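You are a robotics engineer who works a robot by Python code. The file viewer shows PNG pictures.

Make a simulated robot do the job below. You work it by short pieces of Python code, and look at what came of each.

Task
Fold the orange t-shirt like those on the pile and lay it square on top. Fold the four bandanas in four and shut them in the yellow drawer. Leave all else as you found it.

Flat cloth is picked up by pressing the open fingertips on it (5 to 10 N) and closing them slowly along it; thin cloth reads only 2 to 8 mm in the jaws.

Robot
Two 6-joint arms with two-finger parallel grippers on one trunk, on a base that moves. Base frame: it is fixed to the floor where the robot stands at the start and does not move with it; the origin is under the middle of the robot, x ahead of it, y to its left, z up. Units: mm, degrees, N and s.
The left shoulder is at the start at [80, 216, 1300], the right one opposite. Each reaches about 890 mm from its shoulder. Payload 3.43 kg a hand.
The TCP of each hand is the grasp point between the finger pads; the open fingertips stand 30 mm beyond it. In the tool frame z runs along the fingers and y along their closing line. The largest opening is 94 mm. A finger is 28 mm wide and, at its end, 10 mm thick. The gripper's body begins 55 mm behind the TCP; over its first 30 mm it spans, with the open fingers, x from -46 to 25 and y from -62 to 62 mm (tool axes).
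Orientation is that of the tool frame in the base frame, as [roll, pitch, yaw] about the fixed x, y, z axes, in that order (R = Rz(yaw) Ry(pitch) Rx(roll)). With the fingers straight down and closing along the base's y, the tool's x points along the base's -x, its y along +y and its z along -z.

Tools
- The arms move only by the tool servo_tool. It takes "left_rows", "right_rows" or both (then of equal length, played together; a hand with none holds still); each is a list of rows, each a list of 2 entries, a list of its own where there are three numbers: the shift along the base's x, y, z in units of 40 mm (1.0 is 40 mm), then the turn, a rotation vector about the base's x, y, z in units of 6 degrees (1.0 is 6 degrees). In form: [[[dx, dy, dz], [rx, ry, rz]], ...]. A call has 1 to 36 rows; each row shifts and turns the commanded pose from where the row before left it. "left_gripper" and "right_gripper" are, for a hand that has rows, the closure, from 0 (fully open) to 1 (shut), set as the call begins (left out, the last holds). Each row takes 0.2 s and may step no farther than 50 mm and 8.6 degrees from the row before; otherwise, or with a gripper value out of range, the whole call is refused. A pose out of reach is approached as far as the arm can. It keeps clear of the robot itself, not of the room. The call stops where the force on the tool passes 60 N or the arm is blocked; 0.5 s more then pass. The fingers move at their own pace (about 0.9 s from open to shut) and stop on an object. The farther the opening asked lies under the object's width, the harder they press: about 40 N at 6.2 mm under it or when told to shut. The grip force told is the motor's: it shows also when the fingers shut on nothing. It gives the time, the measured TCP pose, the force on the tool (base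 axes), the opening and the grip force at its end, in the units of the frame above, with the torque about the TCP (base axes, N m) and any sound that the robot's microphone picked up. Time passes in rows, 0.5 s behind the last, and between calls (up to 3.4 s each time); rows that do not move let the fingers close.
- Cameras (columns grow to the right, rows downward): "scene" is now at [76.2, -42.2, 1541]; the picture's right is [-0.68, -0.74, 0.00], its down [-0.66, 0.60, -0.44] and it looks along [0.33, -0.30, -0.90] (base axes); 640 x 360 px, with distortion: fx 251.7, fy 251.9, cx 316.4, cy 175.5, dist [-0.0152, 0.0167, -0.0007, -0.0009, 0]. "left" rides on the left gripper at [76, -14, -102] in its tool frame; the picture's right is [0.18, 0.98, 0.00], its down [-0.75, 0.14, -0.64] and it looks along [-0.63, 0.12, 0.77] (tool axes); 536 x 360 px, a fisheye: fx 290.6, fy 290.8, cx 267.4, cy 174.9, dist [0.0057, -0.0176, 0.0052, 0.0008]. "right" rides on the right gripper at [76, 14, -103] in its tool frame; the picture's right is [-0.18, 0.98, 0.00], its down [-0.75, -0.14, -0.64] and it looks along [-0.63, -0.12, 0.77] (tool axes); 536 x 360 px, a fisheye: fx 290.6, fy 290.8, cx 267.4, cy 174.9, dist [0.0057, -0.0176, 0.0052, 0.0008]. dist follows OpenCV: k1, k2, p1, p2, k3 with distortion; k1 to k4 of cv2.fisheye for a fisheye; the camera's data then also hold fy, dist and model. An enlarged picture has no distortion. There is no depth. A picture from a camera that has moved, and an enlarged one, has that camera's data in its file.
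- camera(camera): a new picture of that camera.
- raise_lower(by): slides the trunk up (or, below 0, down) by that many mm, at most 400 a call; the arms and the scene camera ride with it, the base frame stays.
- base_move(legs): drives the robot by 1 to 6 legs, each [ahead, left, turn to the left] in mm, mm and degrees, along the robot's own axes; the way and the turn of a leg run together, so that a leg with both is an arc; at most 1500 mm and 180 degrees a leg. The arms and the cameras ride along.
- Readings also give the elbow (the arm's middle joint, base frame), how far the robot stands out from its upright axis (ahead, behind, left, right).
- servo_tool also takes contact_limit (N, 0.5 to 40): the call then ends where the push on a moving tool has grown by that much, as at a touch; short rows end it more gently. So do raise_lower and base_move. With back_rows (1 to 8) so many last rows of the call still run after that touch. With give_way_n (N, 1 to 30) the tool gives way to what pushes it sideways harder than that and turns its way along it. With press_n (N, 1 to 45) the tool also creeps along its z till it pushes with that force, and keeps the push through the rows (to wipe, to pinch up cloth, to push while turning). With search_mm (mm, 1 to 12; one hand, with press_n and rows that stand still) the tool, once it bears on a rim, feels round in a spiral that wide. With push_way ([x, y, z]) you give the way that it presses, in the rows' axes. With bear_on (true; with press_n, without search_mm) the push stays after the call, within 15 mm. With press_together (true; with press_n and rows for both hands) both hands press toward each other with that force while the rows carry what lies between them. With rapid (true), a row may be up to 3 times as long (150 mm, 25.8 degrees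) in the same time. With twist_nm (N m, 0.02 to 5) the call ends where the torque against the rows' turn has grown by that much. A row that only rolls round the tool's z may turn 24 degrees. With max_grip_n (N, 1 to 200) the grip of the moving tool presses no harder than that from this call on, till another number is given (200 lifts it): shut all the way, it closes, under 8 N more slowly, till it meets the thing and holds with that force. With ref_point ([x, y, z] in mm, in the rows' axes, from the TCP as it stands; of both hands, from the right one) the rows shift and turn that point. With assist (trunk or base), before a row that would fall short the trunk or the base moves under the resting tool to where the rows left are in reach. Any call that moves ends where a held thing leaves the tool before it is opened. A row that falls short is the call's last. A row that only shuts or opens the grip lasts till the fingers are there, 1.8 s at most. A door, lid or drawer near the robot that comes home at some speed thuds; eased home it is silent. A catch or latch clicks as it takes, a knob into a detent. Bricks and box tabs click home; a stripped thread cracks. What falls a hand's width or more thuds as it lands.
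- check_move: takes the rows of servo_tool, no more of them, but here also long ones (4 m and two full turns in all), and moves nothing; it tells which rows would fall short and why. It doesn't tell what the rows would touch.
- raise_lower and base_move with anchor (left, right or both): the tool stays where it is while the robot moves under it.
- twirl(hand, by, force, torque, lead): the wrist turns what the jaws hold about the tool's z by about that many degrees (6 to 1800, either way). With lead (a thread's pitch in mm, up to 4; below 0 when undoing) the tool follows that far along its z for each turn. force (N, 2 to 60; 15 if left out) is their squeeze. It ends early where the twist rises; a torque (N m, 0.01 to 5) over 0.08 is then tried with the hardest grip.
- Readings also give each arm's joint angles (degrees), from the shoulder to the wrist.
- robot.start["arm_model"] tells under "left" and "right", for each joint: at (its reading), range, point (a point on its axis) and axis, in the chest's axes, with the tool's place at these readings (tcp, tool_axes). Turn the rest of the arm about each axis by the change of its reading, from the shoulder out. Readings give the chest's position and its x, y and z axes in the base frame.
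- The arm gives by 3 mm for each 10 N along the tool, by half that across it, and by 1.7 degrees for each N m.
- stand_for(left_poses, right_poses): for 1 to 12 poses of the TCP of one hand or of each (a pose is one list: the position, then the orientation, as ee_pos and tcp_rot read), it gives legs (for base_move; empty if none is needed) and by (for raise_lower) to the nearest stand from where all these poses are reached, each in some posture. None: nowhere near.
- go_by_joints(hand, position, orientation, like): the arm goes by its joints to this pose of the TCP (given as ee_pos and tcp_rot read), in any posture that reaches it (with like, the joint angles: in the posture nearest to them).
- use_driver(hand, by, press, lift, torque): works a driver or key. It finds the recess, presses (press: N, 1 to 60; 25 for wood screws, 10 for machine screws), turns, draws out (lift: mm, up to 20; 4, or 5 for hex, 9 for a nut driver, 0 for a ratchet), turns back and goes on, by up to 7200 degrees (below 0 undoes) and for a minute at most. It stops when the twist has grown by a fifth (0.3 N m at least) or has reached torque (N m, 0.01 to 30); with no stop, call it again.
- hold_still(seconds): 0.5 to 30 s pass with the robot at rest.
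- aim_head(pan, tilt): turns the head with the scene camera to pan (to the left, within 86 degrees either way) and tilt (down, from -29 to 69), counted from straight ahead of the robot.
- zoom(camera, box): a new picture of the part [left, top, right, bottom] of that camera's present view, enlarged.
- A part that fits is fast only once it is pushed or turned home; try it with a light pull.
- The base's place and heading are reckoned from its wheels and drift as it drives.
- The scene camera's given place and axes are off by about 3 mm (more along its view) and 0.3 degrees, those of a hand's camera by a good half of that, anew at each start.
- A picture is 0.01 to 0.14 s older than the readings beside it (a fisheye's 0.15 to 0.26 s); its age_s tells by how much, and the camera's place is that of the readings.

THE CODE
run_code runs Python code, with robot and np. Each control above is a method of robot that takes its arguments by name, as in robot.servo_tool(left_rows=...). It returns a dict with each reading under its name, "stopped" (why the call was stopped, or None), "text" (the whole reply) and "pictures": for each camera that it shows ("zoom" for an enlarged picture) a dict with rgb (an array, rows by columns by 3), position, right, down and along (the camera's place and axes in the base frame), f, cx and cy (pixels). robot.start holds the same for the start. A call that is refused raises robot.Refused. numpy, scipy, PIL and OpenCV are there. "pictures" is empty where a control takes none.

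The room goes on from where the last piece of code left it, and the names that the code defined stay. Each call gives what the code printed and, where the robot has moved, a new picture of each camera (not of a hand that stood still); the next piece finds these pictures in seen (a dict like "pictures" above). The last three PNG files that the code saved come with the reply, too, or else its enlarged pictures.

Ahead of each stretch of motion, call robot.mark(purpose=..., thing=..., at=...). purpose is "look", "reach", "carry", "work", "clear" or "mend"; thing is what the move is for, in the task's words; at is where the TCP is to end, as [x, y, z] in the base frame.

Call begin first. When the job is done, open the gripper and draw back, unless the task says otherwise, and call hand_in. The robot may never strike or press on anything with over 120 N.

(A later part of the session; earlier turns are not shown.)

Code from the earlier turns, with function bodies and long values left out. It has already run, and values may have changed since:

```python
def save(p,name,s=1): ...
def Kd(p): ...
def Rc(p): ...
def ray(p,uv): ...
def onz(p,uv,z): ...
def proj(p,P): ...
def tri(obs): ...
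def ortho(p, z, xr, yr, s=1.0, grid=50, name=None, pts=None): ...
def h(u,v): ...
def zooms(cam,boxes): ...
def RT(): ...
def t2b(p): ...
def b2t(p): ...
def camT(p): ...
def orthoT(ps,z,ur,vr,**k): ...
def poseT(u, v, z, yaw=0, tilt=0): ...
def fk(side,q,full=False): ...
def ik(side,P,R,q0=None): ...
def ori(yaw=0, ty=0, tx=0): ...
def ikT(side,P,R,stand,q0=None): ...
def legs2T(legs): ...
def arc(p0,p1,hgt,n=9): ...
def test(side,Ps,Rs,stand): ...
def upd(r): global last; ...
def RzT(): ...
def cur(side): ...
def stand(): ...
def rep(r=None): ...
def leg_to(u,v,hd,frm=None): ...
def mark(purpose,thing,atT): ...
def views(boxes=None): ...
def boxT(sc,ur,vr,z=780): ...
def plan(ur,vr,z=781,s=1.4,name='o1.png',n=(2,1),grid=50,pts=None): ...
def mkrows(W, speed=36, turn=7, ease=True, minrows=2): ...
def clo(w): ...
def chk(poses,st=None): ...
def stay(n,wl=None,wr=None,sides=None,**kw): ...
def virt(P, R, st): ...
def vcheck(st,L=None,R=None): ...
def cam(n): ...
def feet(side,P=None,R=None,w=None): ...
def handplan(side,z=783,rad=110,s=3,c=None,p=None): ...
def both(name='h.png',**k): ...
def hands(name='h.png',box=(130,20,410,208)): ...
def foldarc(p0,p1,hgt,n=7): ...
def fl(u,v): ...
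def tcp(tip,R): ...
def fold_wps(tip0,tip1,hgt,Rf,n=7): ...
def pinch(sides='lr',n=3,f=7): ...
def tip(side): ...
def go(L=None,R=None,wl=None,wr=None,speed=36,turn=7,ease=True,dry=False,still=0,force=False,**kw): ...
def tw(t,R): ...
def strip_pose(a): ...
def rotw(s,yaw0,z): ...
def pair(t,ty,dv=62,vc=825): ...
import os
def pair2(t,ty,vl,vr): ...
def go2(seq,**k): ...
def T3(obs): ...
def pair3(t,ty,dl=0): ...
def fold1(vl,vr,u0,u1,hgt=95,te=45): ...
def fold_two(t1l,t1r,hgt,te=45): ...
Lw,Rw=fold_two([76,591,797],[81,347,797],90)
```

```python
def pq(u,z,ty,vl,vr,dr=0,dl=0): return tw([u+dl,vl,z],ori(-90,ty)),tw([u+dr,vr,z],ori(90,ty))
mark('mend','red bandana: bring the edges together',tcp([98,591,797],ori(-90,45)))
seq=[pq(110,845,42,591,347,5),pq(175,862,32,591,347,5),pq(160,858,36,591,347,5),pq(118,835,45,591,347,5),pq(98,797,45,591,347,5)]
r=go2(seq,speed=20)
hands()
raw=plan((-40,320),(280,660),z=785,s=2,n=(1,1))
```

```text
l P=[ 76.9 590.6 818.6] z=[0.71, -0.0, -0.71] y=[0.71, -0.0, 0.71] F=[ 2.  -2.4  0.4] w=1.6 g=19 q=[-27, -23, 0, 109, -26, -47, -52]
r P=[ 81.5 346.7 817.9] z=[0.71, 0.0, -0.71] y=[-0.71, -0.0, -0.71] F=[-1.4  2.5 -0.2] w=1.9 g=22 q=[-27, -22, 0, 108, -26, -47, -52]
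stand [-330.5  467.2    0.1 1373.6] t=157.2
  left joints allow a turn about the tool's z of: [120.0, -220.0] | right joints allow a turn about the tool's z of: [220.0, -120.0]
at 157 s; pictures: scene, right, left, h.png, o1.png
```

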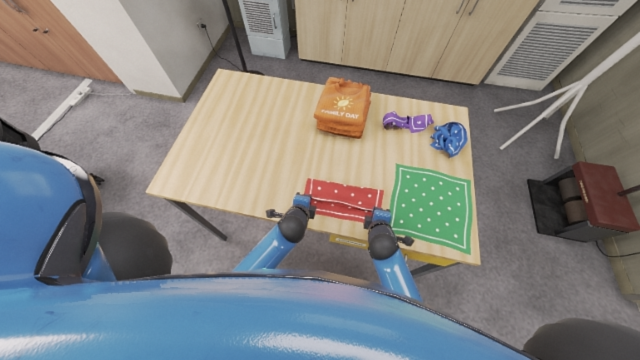

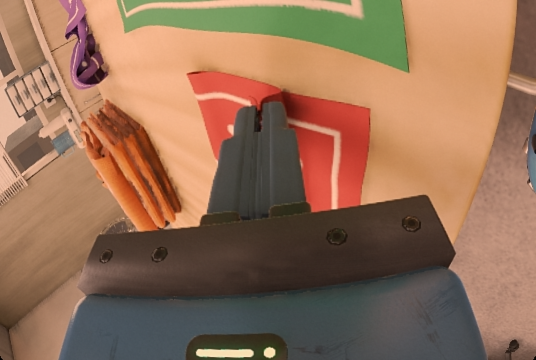

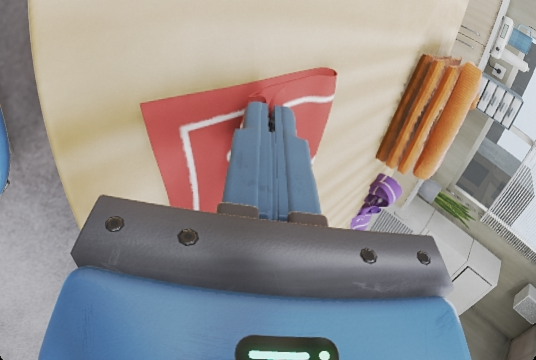

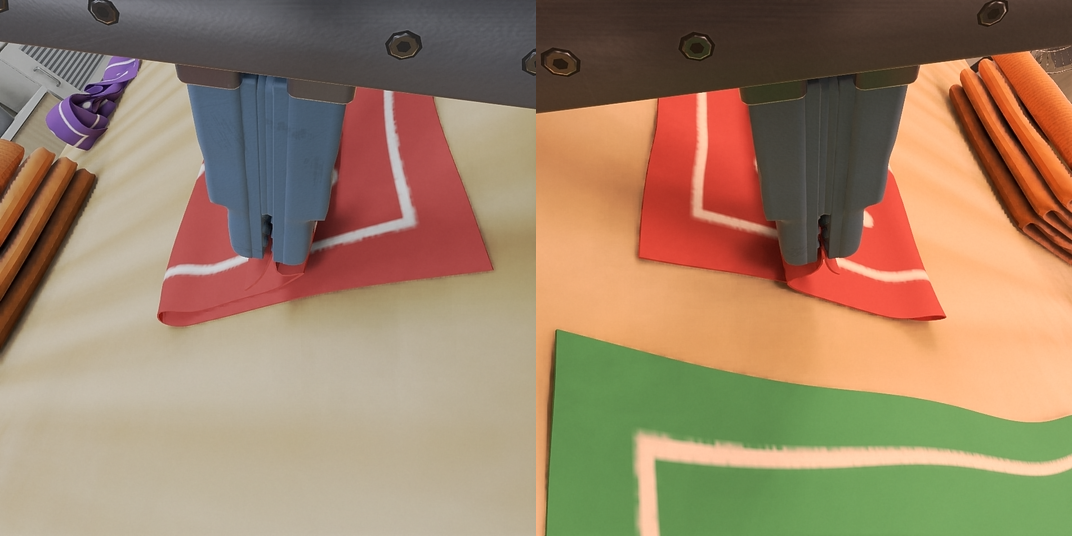

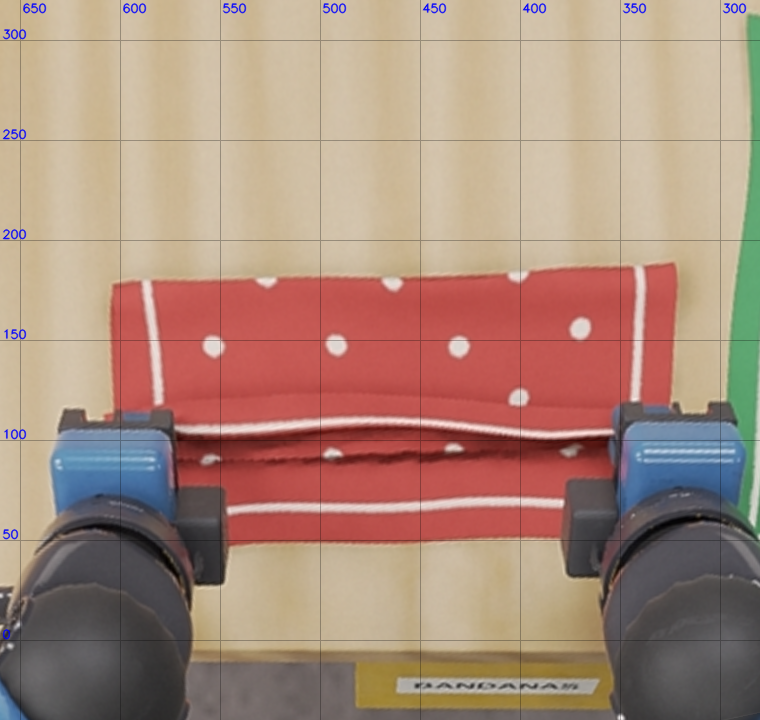

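```python
seq=[pq(96,800,43,591,347,5),pq(78,797,28,591,347,5),pq(42,796,12,591,347,5),pq(30,835,8,591,347,5)]
mark('clear','red bandana: let go and comb flat',seq[-1][0][0])
r=go2(seq,wl=20,wr=20,speed=15,turn=6,max_grip_n=200)
hands()
raw=plan((-40,320),(280,660),z=783,s=2,n=(1,1))
```

```text
l P=[ 26.1 591.2 864.3] z=[0.14, 0.01, -0.99] y=[0.99, 0.0, 0.14] F=[ 0.2  0.4 -2. ] w=19.5 g=0 q=[-21, -14, 0, 120, -3, -99, -70]
r P=[ 31.2 346.8 864.5] z=[0.14, -0.01, -0.99] y=[-0.99, -0.0, -0.14] F=[-1.4  1.4 -0.3] w=20.0 g=0 q=[-21, -13, 0, 120, -3, -99, -70]
stand [-330.1  467.3    0.1 1373.6] t=159.6
  left joints allow a turn about the tool's z of: [100.0, -240.0] | right joints allow a turn about the tool's z of: [240.0, -100.0]
at 160 s; pictures: scene, right, left, h.png, o1.png
```

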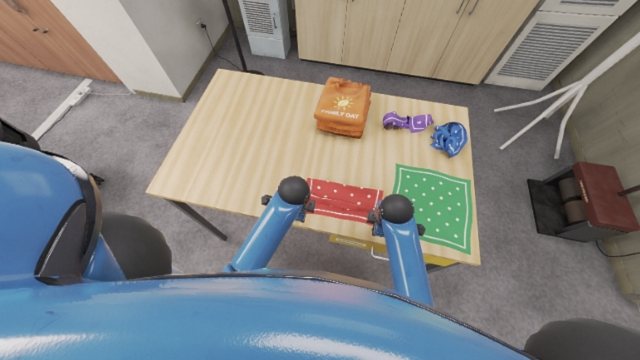

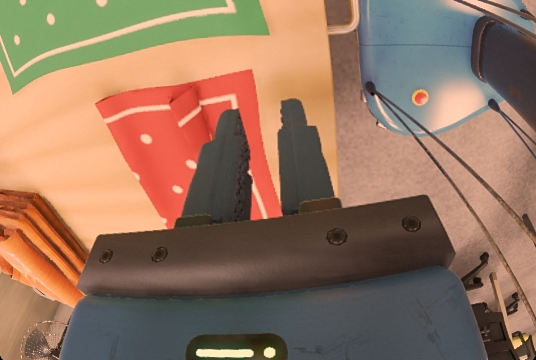

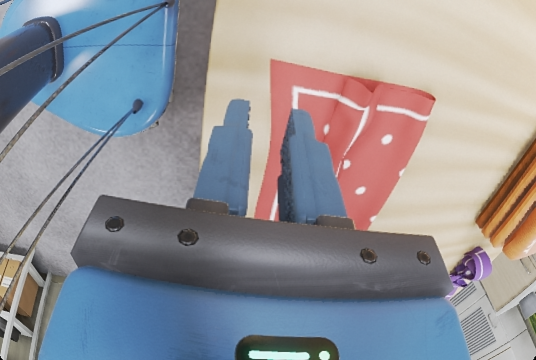

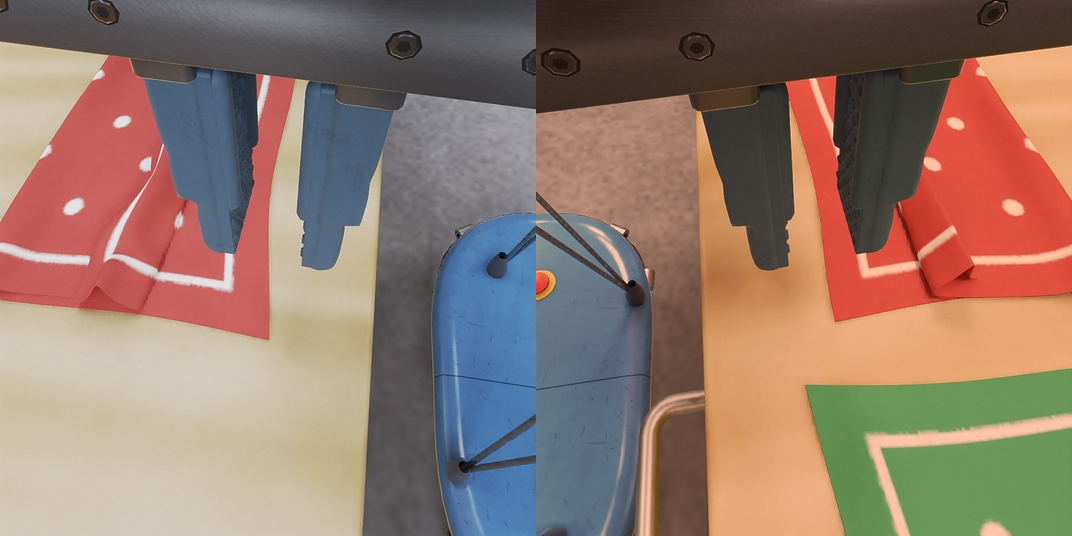

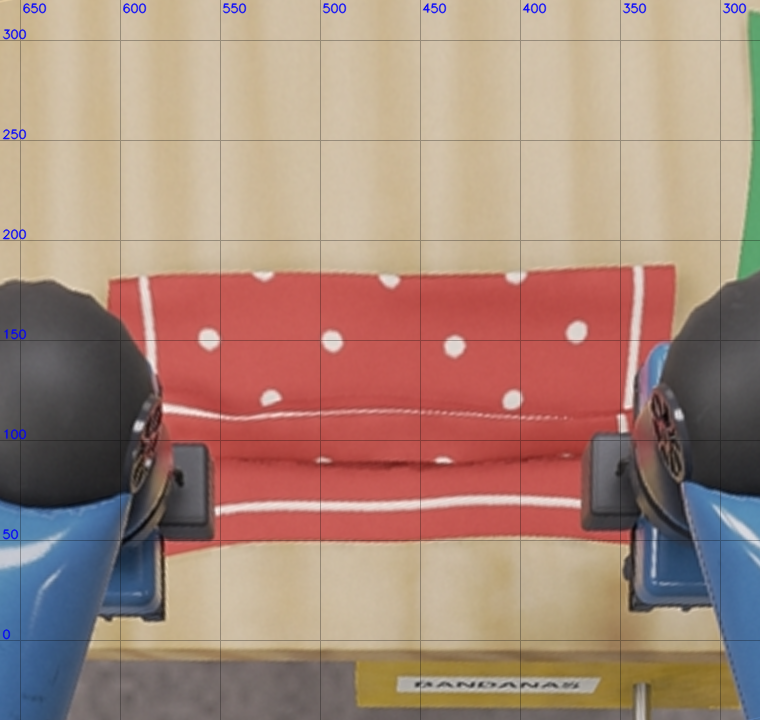

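```python
def rearpose(side,u,v,z,ty,w):
    R=ori(-90 if side=='left' else 90,ty); t=np.array([u,v,z])-w/2*np.array([np.cos(np.radians(ty)),0,np.sin(np.radians(ty))])
    return tw(t,R)
def rq(u,z,ty,vl,vr,w=70): return rearpose('left',u,vl,z,ty,w),rearpose('right',u,vr,z+.8,ty,w)
vl,vr=560,372
seq=[rq(125,825,0,vl+5,vr-5),rq(138,800,-4,vl,vr),rq(137,784.5,-4,vl,vr)]
mark('mend','red bandana: push the doubled edge flat',rq(45,800,-4,vl,vr)[0][0])
r=go2(seq,wl=70,wr=70,speed=22)
seq=[rq(100,784,-4,vl,vr),rq(70,785,-4,vl,vr),rq(45,788,-4,vl,vr),rq(35,815,-4,vl,vr)]
r=go2(seq,speed=12)
hands(box=(60,0,480,280))
raw=plan((-40,320),(280,660),z=783,s=2,n=(1,1))
```

```text
l P=[104.3 560.4 816.6] z=[-0.07, -0.01, -1.0] y=[1.0, 0.0, -0.07] F=[-0.5 -0.2 -0.4] w=69.8 g=0 q=[-18, 5, 0, 92, 2, -101, -71]
r P=[104.3 372.2 818. ] z=[-0.07, -0.0, -1.0] y=[-1.0, -0.0, 0.07] F=[-0.1  0.8  0.7] w=70.2 g=0 q=[-18, 5, 0, 93, 1, -102, -72]
stand [-330.7  467.3    0.1 1373.6] t=161.4
  left joints allow a turn about the tool's z of: [100.0, -240.0] | right joints allow a turn about the tool's z of: [240.0, -100.0]
l P=[  1.9 559.4 847.4] z=[-0.07, 0.0, -1.0] y=[1.0, -0.0, -0.07] F=[-0.1  0.9 -1.9] w=69.8 g=0 q=[-25, -9, 0, 114, 2, -108, -65]
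r P=[  2.1 372.1 847.7] z=[-0.07, -0.0, -1.0] y=[-1.0, -0.0, 0.07] F=[-1.6 -0.   0.7] w=70.2 g=0 q=[-24, -10, 0, 114, 2, -108, -65]
stand [-330.1  467.2    0.1 1373.6] t=164.2
  left joints allow a turn about the tool's z of: [100.0, -230.0] | right joints allow a turn about the tool's z of: [230.0, -100.0]
at 164 s; pictures: scene, right, left, h.png, o1.png
```

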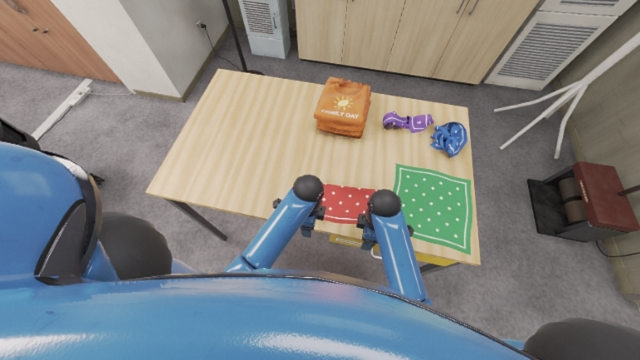

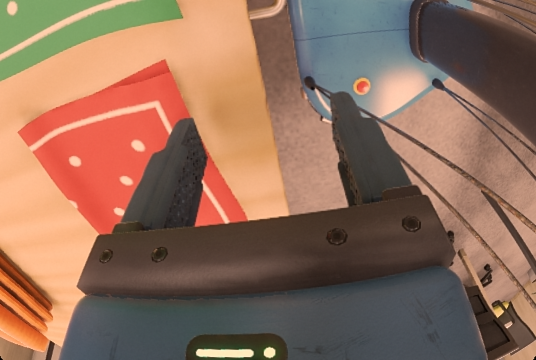

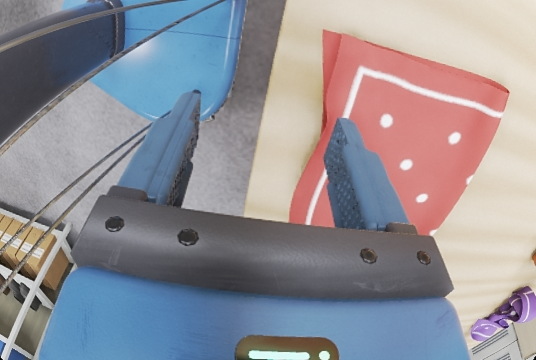

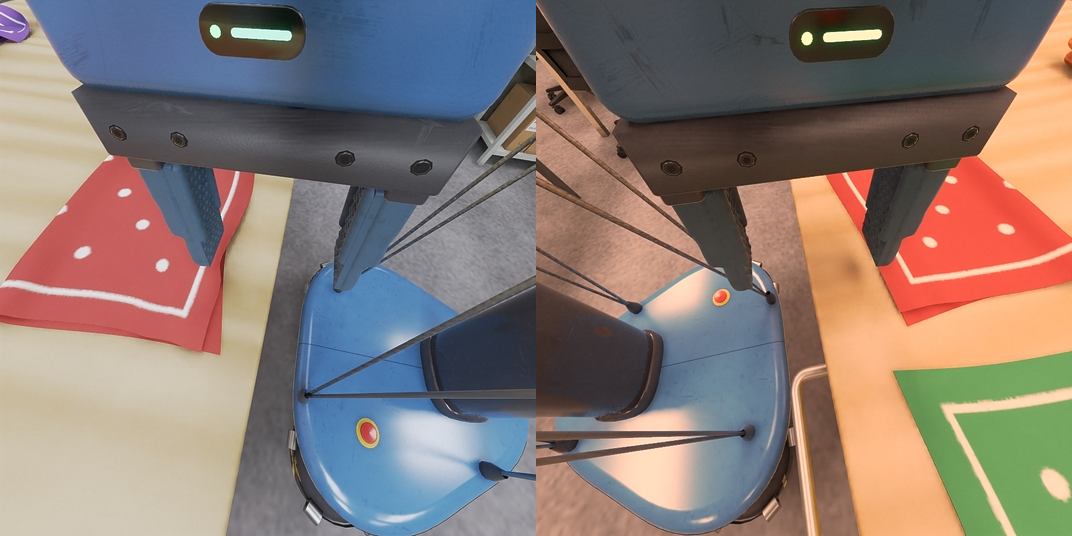

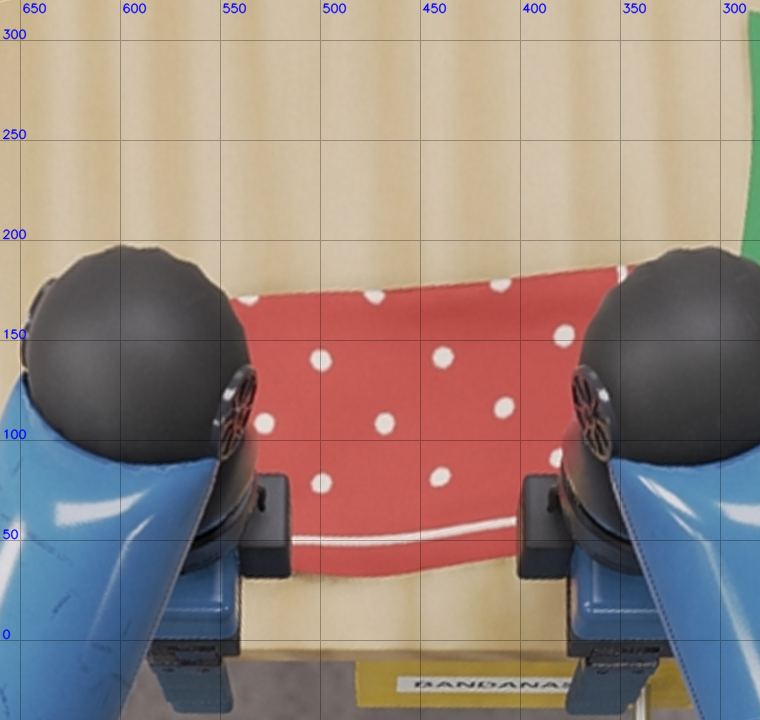

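```python
im=np.hstack([handplan('left',z=781.5,c=[100,570],rad=110,s=3),handplan('right',z=781.5,c=[110,370],rad=110,s=3)]); save(im,'h.png'); os.remove('/tmp/_t.png')
```

```text
at 164 s; pictures: h.png
```

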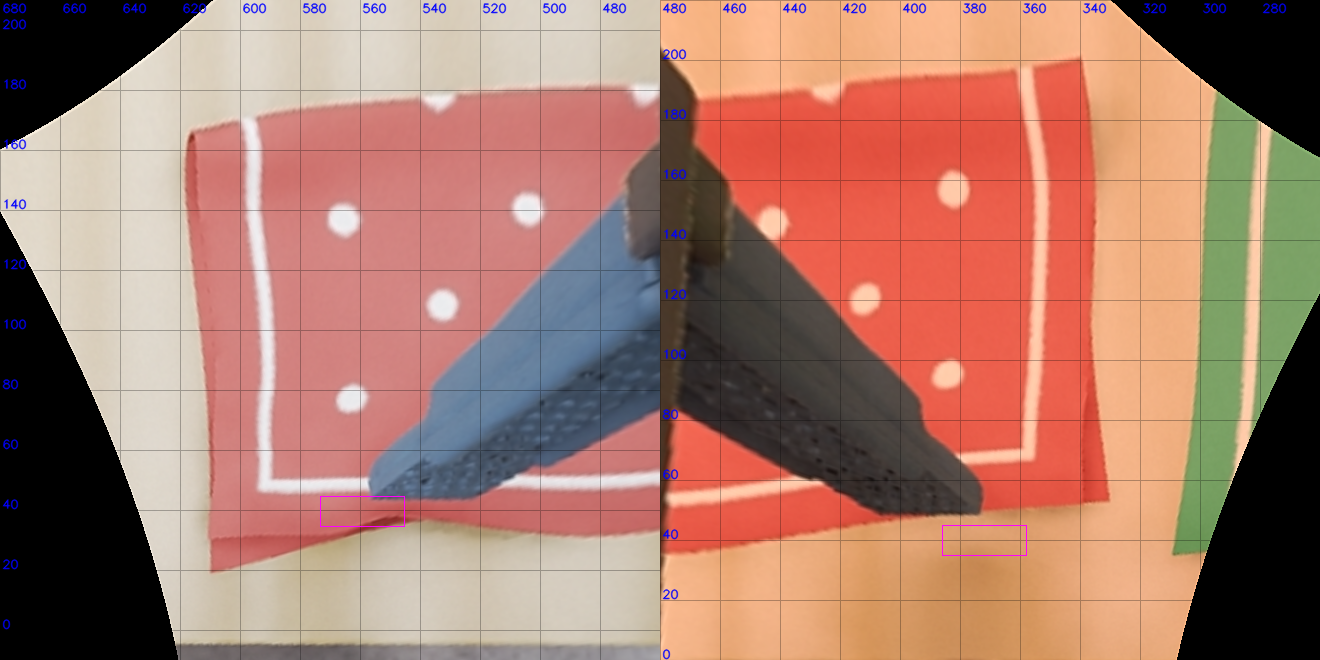

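```python
mark('reach','red bandana: left end of the strip',[97.7,593,824])
r=upd(robot.raise_lower(by=60))
r=go(L=[([70,585,870],ori(-35)),([97.7,593,824],ori(5))],R=[([60,260,905],ori(90)),([120,150,900],ori(90))],wl=28,speed=30,turn=8)
save(handplan('left',z=781.5,rad=100,s=3.5),'h.png'); os.remove('/tmp/_t.png')
raw=plan((-40,320),(280,660),z=782,s=2,n=(1,1))
```

```text
l P=[ 97.5 593.6 824.2] z=[-0.0, -0.0, -1.0] y=[-0.09, 1.0, -0.0] F=[ 0.6 -0.  -1. ] w=28.6 g=0 q=[-14, 1, 0, 88, 0, -89, 20]
r P=[119.5 149.5 900.2] z=[0.0, 0.01, -1.0] y=[-1.0, 0.01, -0.0] F=[-0.7  1.8  0.2] w=70.2 g=0 q=[16, 4, 0, 98, 0, -102, -105]
stand [-330.1  467.1    0.1 1434.2] t=168.8
  left joints allow a turn about the tool's z of: [190.0, -150.0] | right joints allow a turn about the tool's z of: [270.0, -60.0]
at 169 s; pictures: scene, right, left, h.png, o1.png
```

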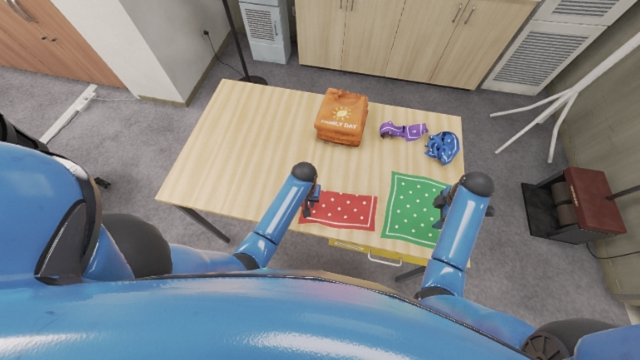

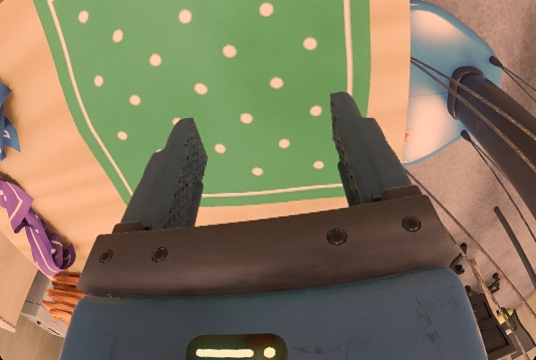

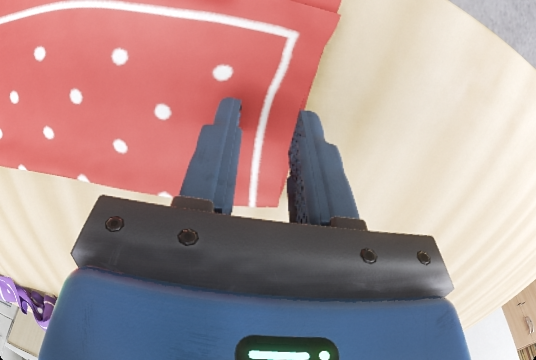

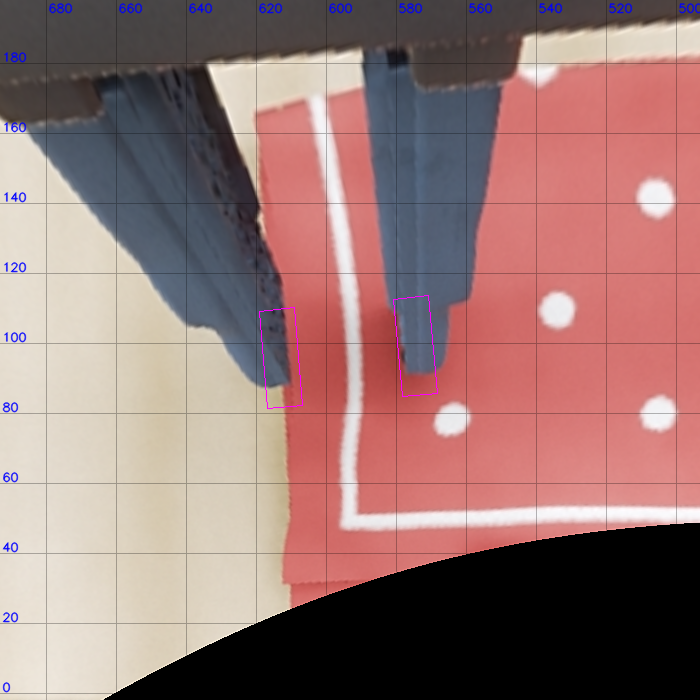

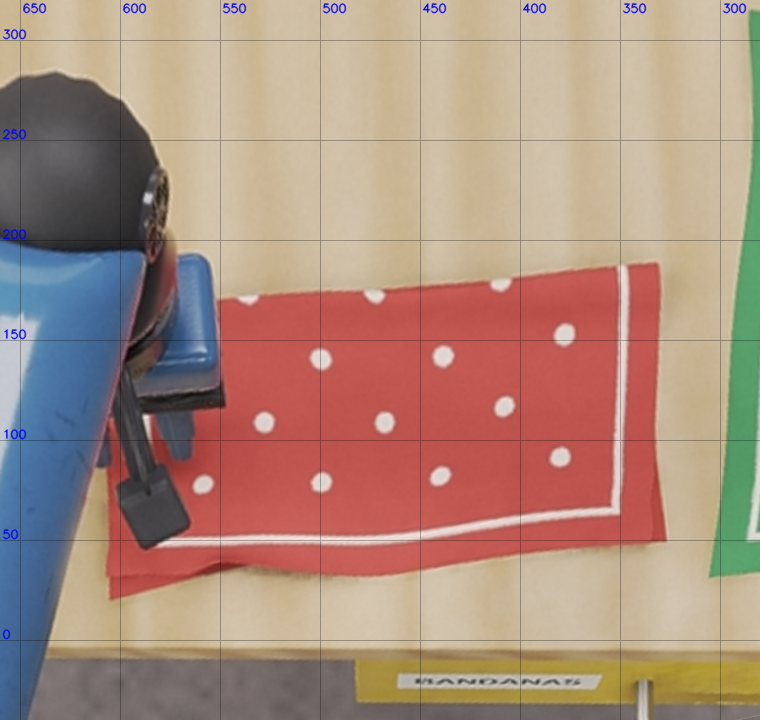

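```python
mark('work','red bandana: pinch the left end',[98,593,811])
r=go(L=[([98,593,813.5],ori(5))],speed=8)
r=pinch('l')
def hand1(side,name='h.png',box=(130,20,410,208)):
    save(robot.zoom(camera=side,box=list(box))['pictures']['zoom']['rgb'][::-1,::-1].copy(),name)
hand1('left')
raw=plan((-40,260),(280,660),z=782,s=2,n=(1,1))
```

```text
l P=[ 98.5 592.3 813.5] z=[-0.0, 0.0, -1.0] y=[-0.09, 1.0, 0.0] F=[ 0.   1.  -0.9] w=28.6 g=0 q=[-15, 2, 0, 85, 0, -87, 20]
r P=[119.4 149.8 900.3] z=[0.0, 0.01, -1.0] y=[-1.0, 0.01, -0.0] F=[-0.4  1.5  0.2] w=70.2 g=0 q=[16, 4, 0, 98, 0, -102, -105]
stand [-330.1  467.1    0.1 1434.2] t=169.8
  left joints allow a turn about the tool's z of: [190.0, -150.0]
l P=[ 98.1 591.5 811. ] z=[-0.0, 0.01, -1.0] y=[-0.09, 1.0, 0.01] F=[-1.5  0.9  7.9] w=27.5 g=0 q=[-15, 2, 0, 85, 0, -86, 20]
r P=[119.1 149.7 900.4] z=[0.0, 0.01, -1.0] y=[-1.0, 0.01, -0.0] F=[-0.2  1.6  0.3] w=70.2 g=0 q=[16, 4, 0, 98, 0, -102, -105]
stand [-331.5  466.8    0.1 1434.2] t=171.0
  left joints allow a turn about the tool's z of: [190.0, -150.0]
l P=[ 98.5 592.1 811.1] z=[0.0, 0.01, -1.0] y=[-0.09, 1.0, 0.01] F=[0.1 2.2 6.5] w=1.4 g=17 q=[-15, 2, 0, 85, 0, -86, 20]
r P=[119.6 149.9 900.5] z=[0.0, 0.01, -1.0] y=[-1.0, 0.01, -0.0] F=[-0.2  1.6  0.3] w=70.2 g=0 q=[16, 4, 0, 98, 0, -102, -105]
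stand [-330.8  467.     0.1 1434.2] t=173.8
  left joints allow a turn about the tool's z of: [190.0, -150.0]
at 174 s; pictures: scene, left, h.png, o1.png
```

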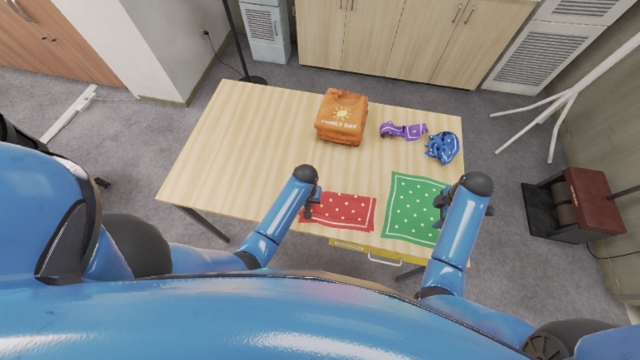

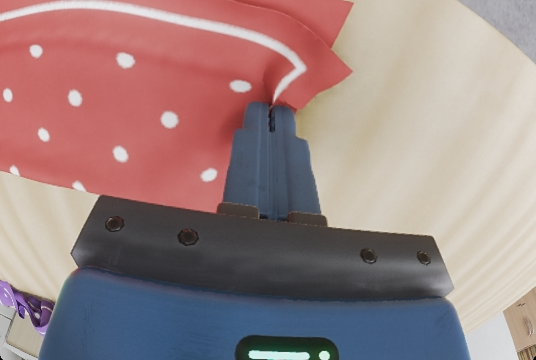

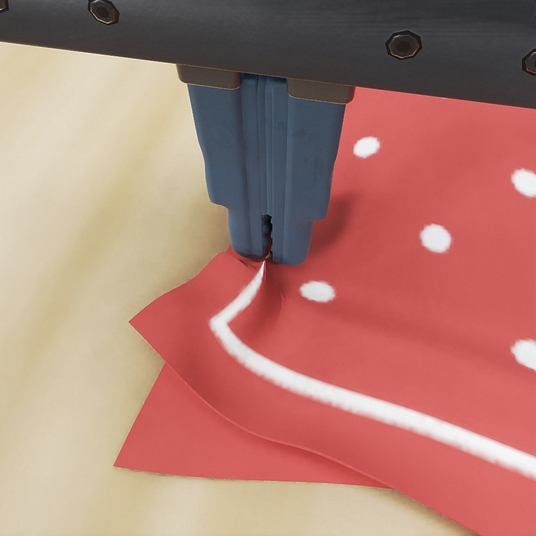

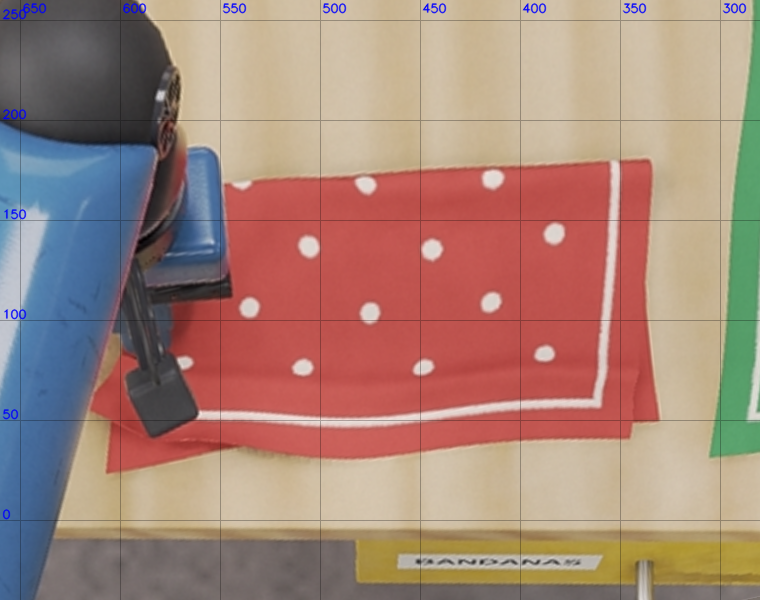

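```python
mark('mend','red bandana: take both layers',[98,600,811])
r=stay(4,wl=28,press_n=4,max_grip_n=200)
Rs=ori(5,0,-4)   # outer (+v) fingertip lower
print(Rs.apply([[0,14,30],[0,-14,30]]))
r=go(L=[([98,594,821],ori(5)),tw([97.5,602,790],Rs)],speed=8)
save(handplan('left',z=781.5,rad=100,s=3.5),'h.png'); os.remove('/tmp/_t.png')
raw=plan((-40,260),(280,660),z=782,s=2,n=(1,1))
```

```text
l P=[ 97.8 591.9 811.1] z=[0.0, 0.01, -1.0] y=[-0.09, 1.0, 0.01] F=[ 1.1 -1.   3. ] w=28.3 g=0 q=[-15, 1, 0, 85, 0, -86, 20]
r P=[119.7 149.7 900.4] z=[0.0, 0.01, -1.0] y=[-1.0, 0.01, -0.0] F=[-0.2  1.6  0.2] w=70.2 g=0 q=[16, 4, 0, 98, 0, -102, -105]
stand [-330.5  466.9    0.1 1434.2] t=179.6
  left joints allow a turn about the tool's z of: [190.0, -150.0]
[[ -1.2  11.8 -30.9]
 [  1.2 -16.  -29. ]]
l P=[ 97.5 604.5 818.2] z=[-0.0, -0.07, -1.0] y=[-0.09, 0.99, -0.07] F=[ 1.2 -1.  -1.5] w=28.5 g=0 q=[-11, 0, 0, 88, 4, -87, 15]
r P=[120.  150.1 900.5] z=[0.0, 0.01, -1.0] y=[-1.0, 0.01, -0.0] F=[-0.3  1.6  0.2] w=70.2 g=0 q=[16, 4, 0, 98, 0, -102, -105]
stand [-330.1  467.5    0.1 1434.2] t=180.7
  left joints allow a turn about the tool's z of: [180.0, -150.0]
at 181 s; pictures: scene, left, h.png, o1.png
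```

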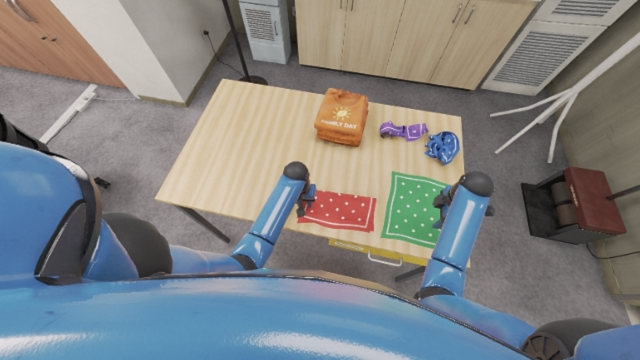

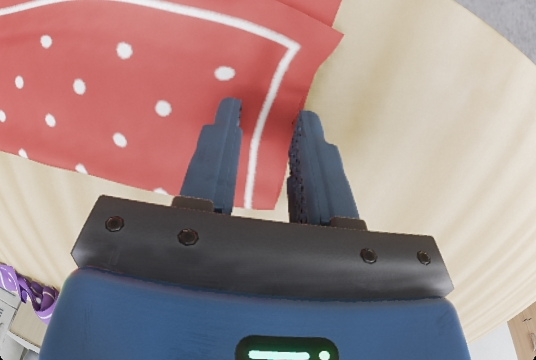

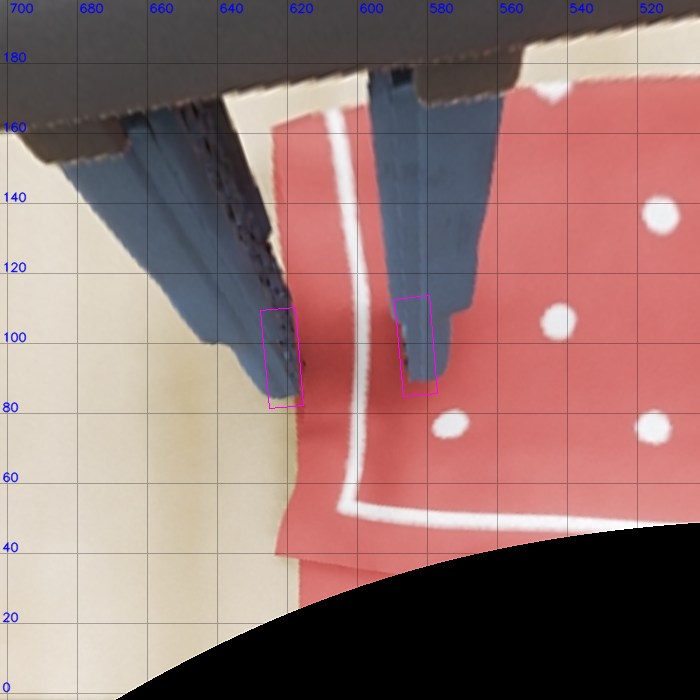

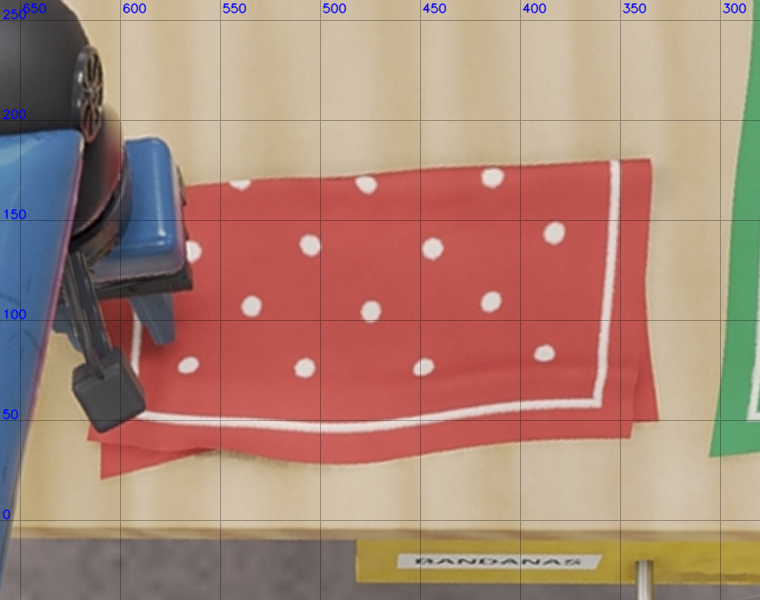

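```python
r=go(L=[tw([97.3,605,783.5],Rs)],wl=34,speed=5,ease=False)
r=stay(2,sides='l',press_n=6)
P=cur('left')[0]
r=go(L=[P+[1.4,-15.5,0]],wl=0,speed=2,ease=False,still=1,press_n=6,max_grip_n=7)
hand1('left')
raw=plan((-40,260),(280,660),z=782,s=2,n=(1,1))
```

```text
l P=[ 96.9 606.9 813.4] z=[-0.0, -0.07, -1.0] y=[-0.09, 0.99, -0.07] F=[ 0.1 -1.7 -2. ] w=33.4 g=0 q=[-10, 0, 0, 87, 4, -86, 15]
r P=[119.9 149.9 900.3] z=[0.0, 0.01, -1.0] y=[-1.0, 0.01, -0.0] F=[-0.3  1.6  0.2] w=70.2 g=0 q=[16, 4, 0, 98, 0, -102, -105]
stand [-330.2  467.1    0.1 1434.2] t=181.7
  left joints allow a turn about the tool's z of: [180.0, -150.0]
l P=[ 97.1 606.9 811. ] z=[0.0, -0.07, -1.0] y=[-0.09, 0.99, -0.07] F=[-0.5 -1.8  7.8] w=33.4 g=0 q=[-10, 0, 0, 86, 4, -86, 15]
r P=[119.1 149.8 900.7] z=[0.01, 0.01, -1.0] y=[-1.0, 0.01, -0.01] F=[-0.1  1.3  0.1] w=70.2 g=0 q=[16, 4, 0, 98, 0, -102, -105]
stand [-331.7  466.9    0.1 1434.4] t=182.5
  left joints allow a turn about the tool's z of: [180.0, -150.0]
l P=[ 99.  590.4 810.5] z=[0.0, -0.07, -1.0] y=[-0.09, 0.99, -0.07] F=[ 0.4 -0.8  6.1] w=4.2 g=24 q=[-13, 1, 0, 85, 4, -85, 18]
r P=[119.5 149.4 900.5] z=[0.0, 0.01, -1.0] y=[-1.0, 0.01, -0.0] F=[-0.1  1.2  0.2] w=70.2 g=0 q=[16, 4, 0, 98, 0, -102, -105]
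stand [-330.8  466.7    0.1 1434.2] t=184.9
  left joints allow a turn about the tool's z of: [190.0, -150.0]
at 185 s; pictures: scene, left, h.png, o1.png
```

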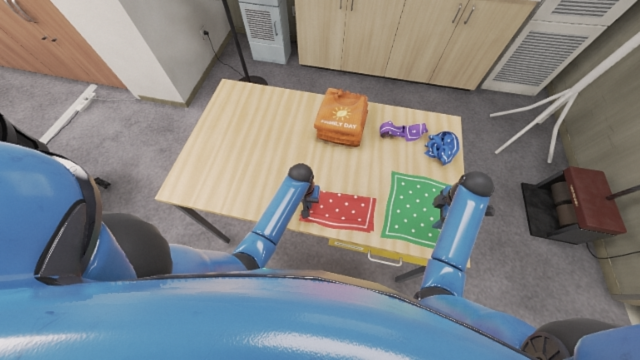

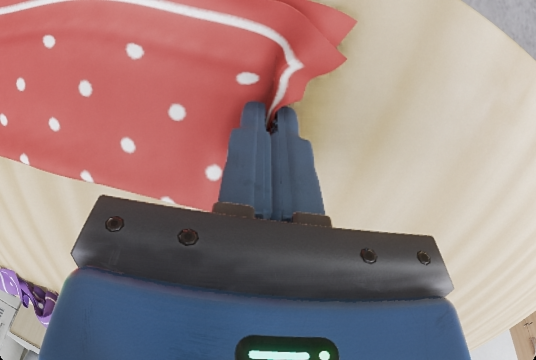

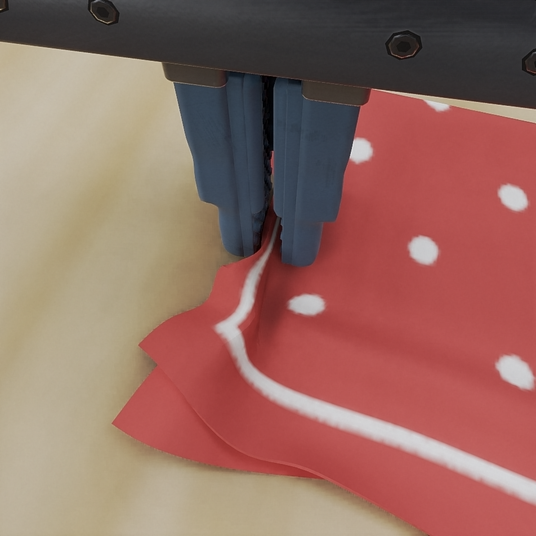

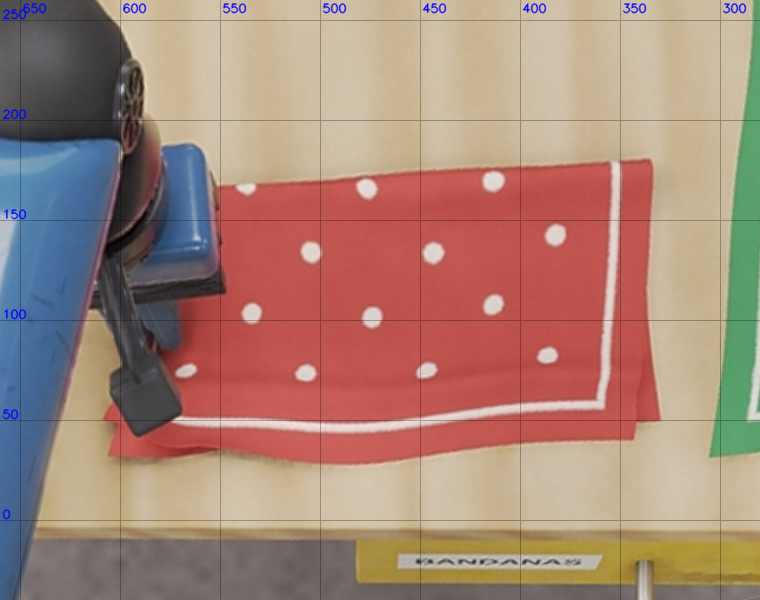

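```python
Lw=fold_wps(tip('left'),[107,392,791],88,lambda s:ori(5-3*s,0,-4+30*s))[1:]
mark('work','red bandana: fold in half again',Lw[-1][0])
r=go(L=Lw,wl=0,speed=22,max_grip_n=20)
hand1('left',box=(100,0,440,230))
raw=plan((-40,260),(280,660),z=785,s=2,n=(1,1))
```

```text
l P=[106.2 380.5 817.7] z=[-0.0, 0.44, -0.9] y=[-0.04, 0.9, 0.44] F=[2.2 1.2 3.2] w=4.2 g=20 q=[-48, 45, 0, 13, -17, -78, 56]
r P=[119.8 149.9 900.4] z=[0.0, 0.01, -1.0] y=[-1.0, 0.01, -0.0] F=[-0.3  1.3  0.1] w=70.2 g=0 q=[16, 4, 0, 98, 0, -102, -105]
stand [-330.5  467.2    0.1 1433.8] t=188.6
  left joints allow a turn about the tool's z of: [0.0, 0.0]
at 189 s; pictures: scene, left, h.png, o1.png
```

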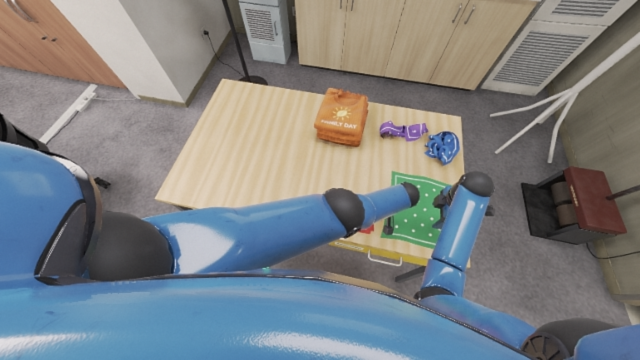

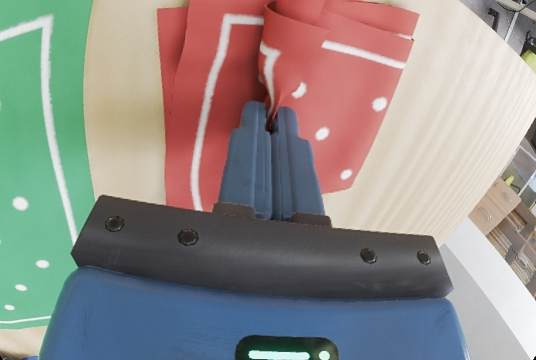

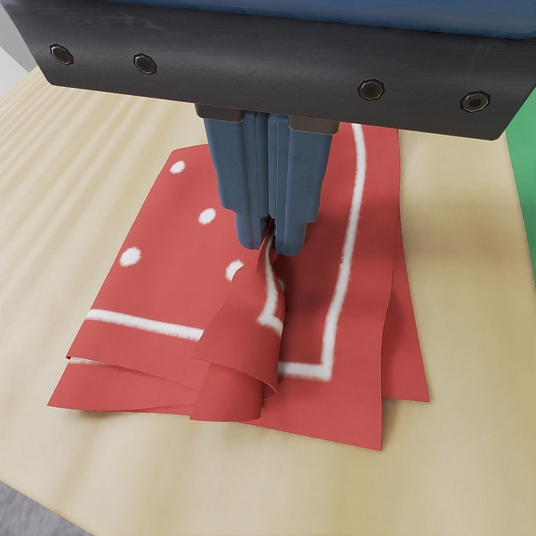

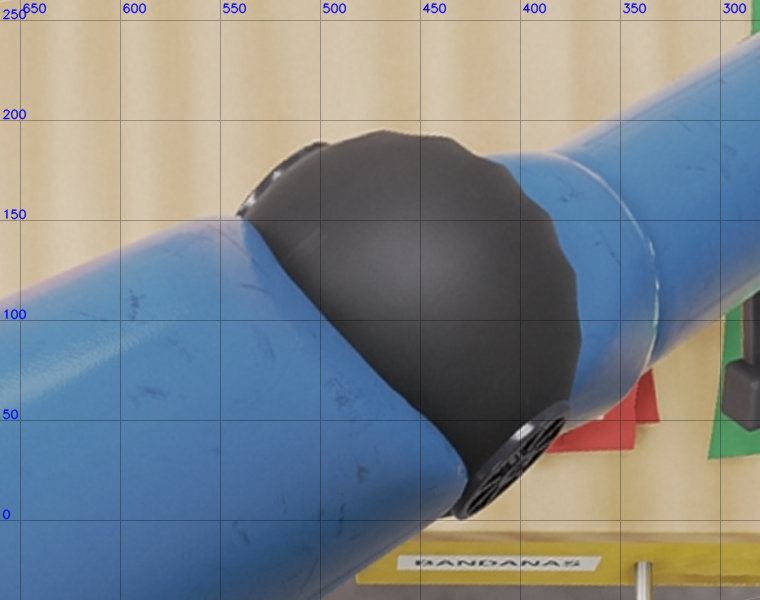

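```python
save(handplan('left',z=785,c=[100,410],rad=120,s=3.5),'h.png'); os.remove('/tmp/_t.png')
```

```text
at 189 s; pictures: h.png
```

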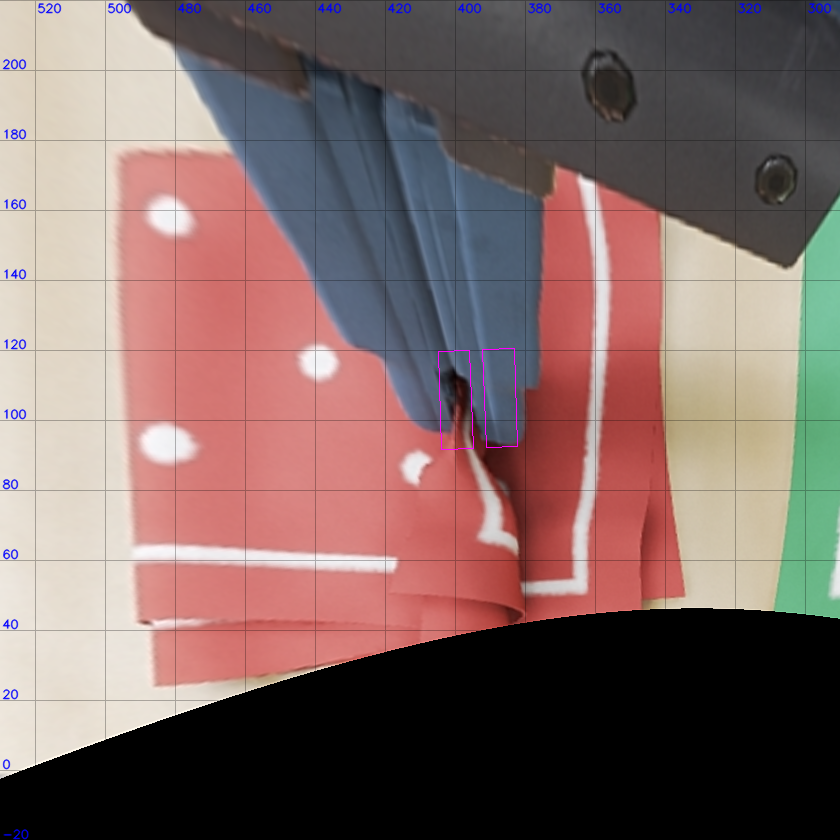

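```python
Rc_=ori(2,0,-4)
def rear2(t,R,w,sg=1):
    # pose with the inner bottom edge of the finger on the tool's sg*y side at t
    return tw(np.array(t,float)-R.apply([0,sg*w/2,0]),R)
r=go(L=[tw([108,378,792],ori(2,0,0))],speed=8,turn=6)
mark('clear','red bandana: let go and comb flat',rear2([110,325,815],Rc_,76)[0])
r=go(L=[rear2([107,419,790],Rc_,76)],wl=76,speed=2,ease=False,still=1,max_grip_n=200)
hand1('left','z1.png',box=(100,0,440,230))
r=go(L=[rear2([107,405,787.5],Rc_,76),rear2([108,370,787.5],Rc_,76),rear2([110,338,790],Rc_,76),rear2([110,332,830],Rc_,76)],speed=12)
hand1('left',box=(60,0,480,280))
save(handplan('left',z=785,c=[100,410],rad=120,s=3.5),'o1.png'); os.remove('/tmp/_t.png')
```

```text
l P=[108.7 378.  821. ] z=[0.0, 0.0, -1.0] y=[-0.03, 1.0, 0.0] F=[-0.6  1.7 -1.1] w=4.2 g=20 q=[-40, 21, 0, 61, 0, -82, 42]
r P=[119.8 150.2 900.6] z=[0.0, 0.01, -1.0] y=[-1.0, 0.01, -0.0] F=[-0.3  0.8  0.2] w=70.2 g=0 q=[16, 4, 0, 98, 0, -102, -105]
stand [-330.5  467.7    0.1 1434.1] t=190.1
  left joints allow a turn about the tool's z of: [210.0, -130.0]
l P=[108.  382.6 822.5] z=[-0.0, -0.07, -1.0] y=[-0.04, 1.0, -0.07] F=[ 0.8 -0.9 -2.8] w=76.2 g=0 q=[-39, 18, 0, 65, 3, -81, 40]
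r P=[120.  149.9 900.3] z=[0.0, 0.01, -1.0] y=[-1.0, 0.01, -0.0] F=[-0.2  0.6  0.2] w=70.2 g=0 q=[16, 4, 0, 98, 0, -102, -105]
stand [-330.1  467.1    0.1 1434.1] t=191.4
  left joints allow a turn about the tool's z of: [210.0, -130.0]
l P=[111.3 296.7 862.2] z=[-0.0, -0.07, -1.0] y=[-0.03, 1.0, -0.07] F=[-0.4  1.2 -0.3] w=76.2 g=0 q=[-46, 29, 0, 56, 3, -82, 47]
r P=[120.  149.9 900.3] z=[0.0, 0.01, -1.0] y=[-1.0, 0.01, -0.0] F=[-0.3  0.7  0.3] w=70.2 g=0 q=[16, 4, 0, 98, 0, -102, -105]
stand [-330.1  467.1    0.1 1434.1] t=194.3
  left joints allow a turn about the tool's z of: [220.0, -120.0]
at 194 s; pictures: scene, left, z1.png, h.png, o1.png
```

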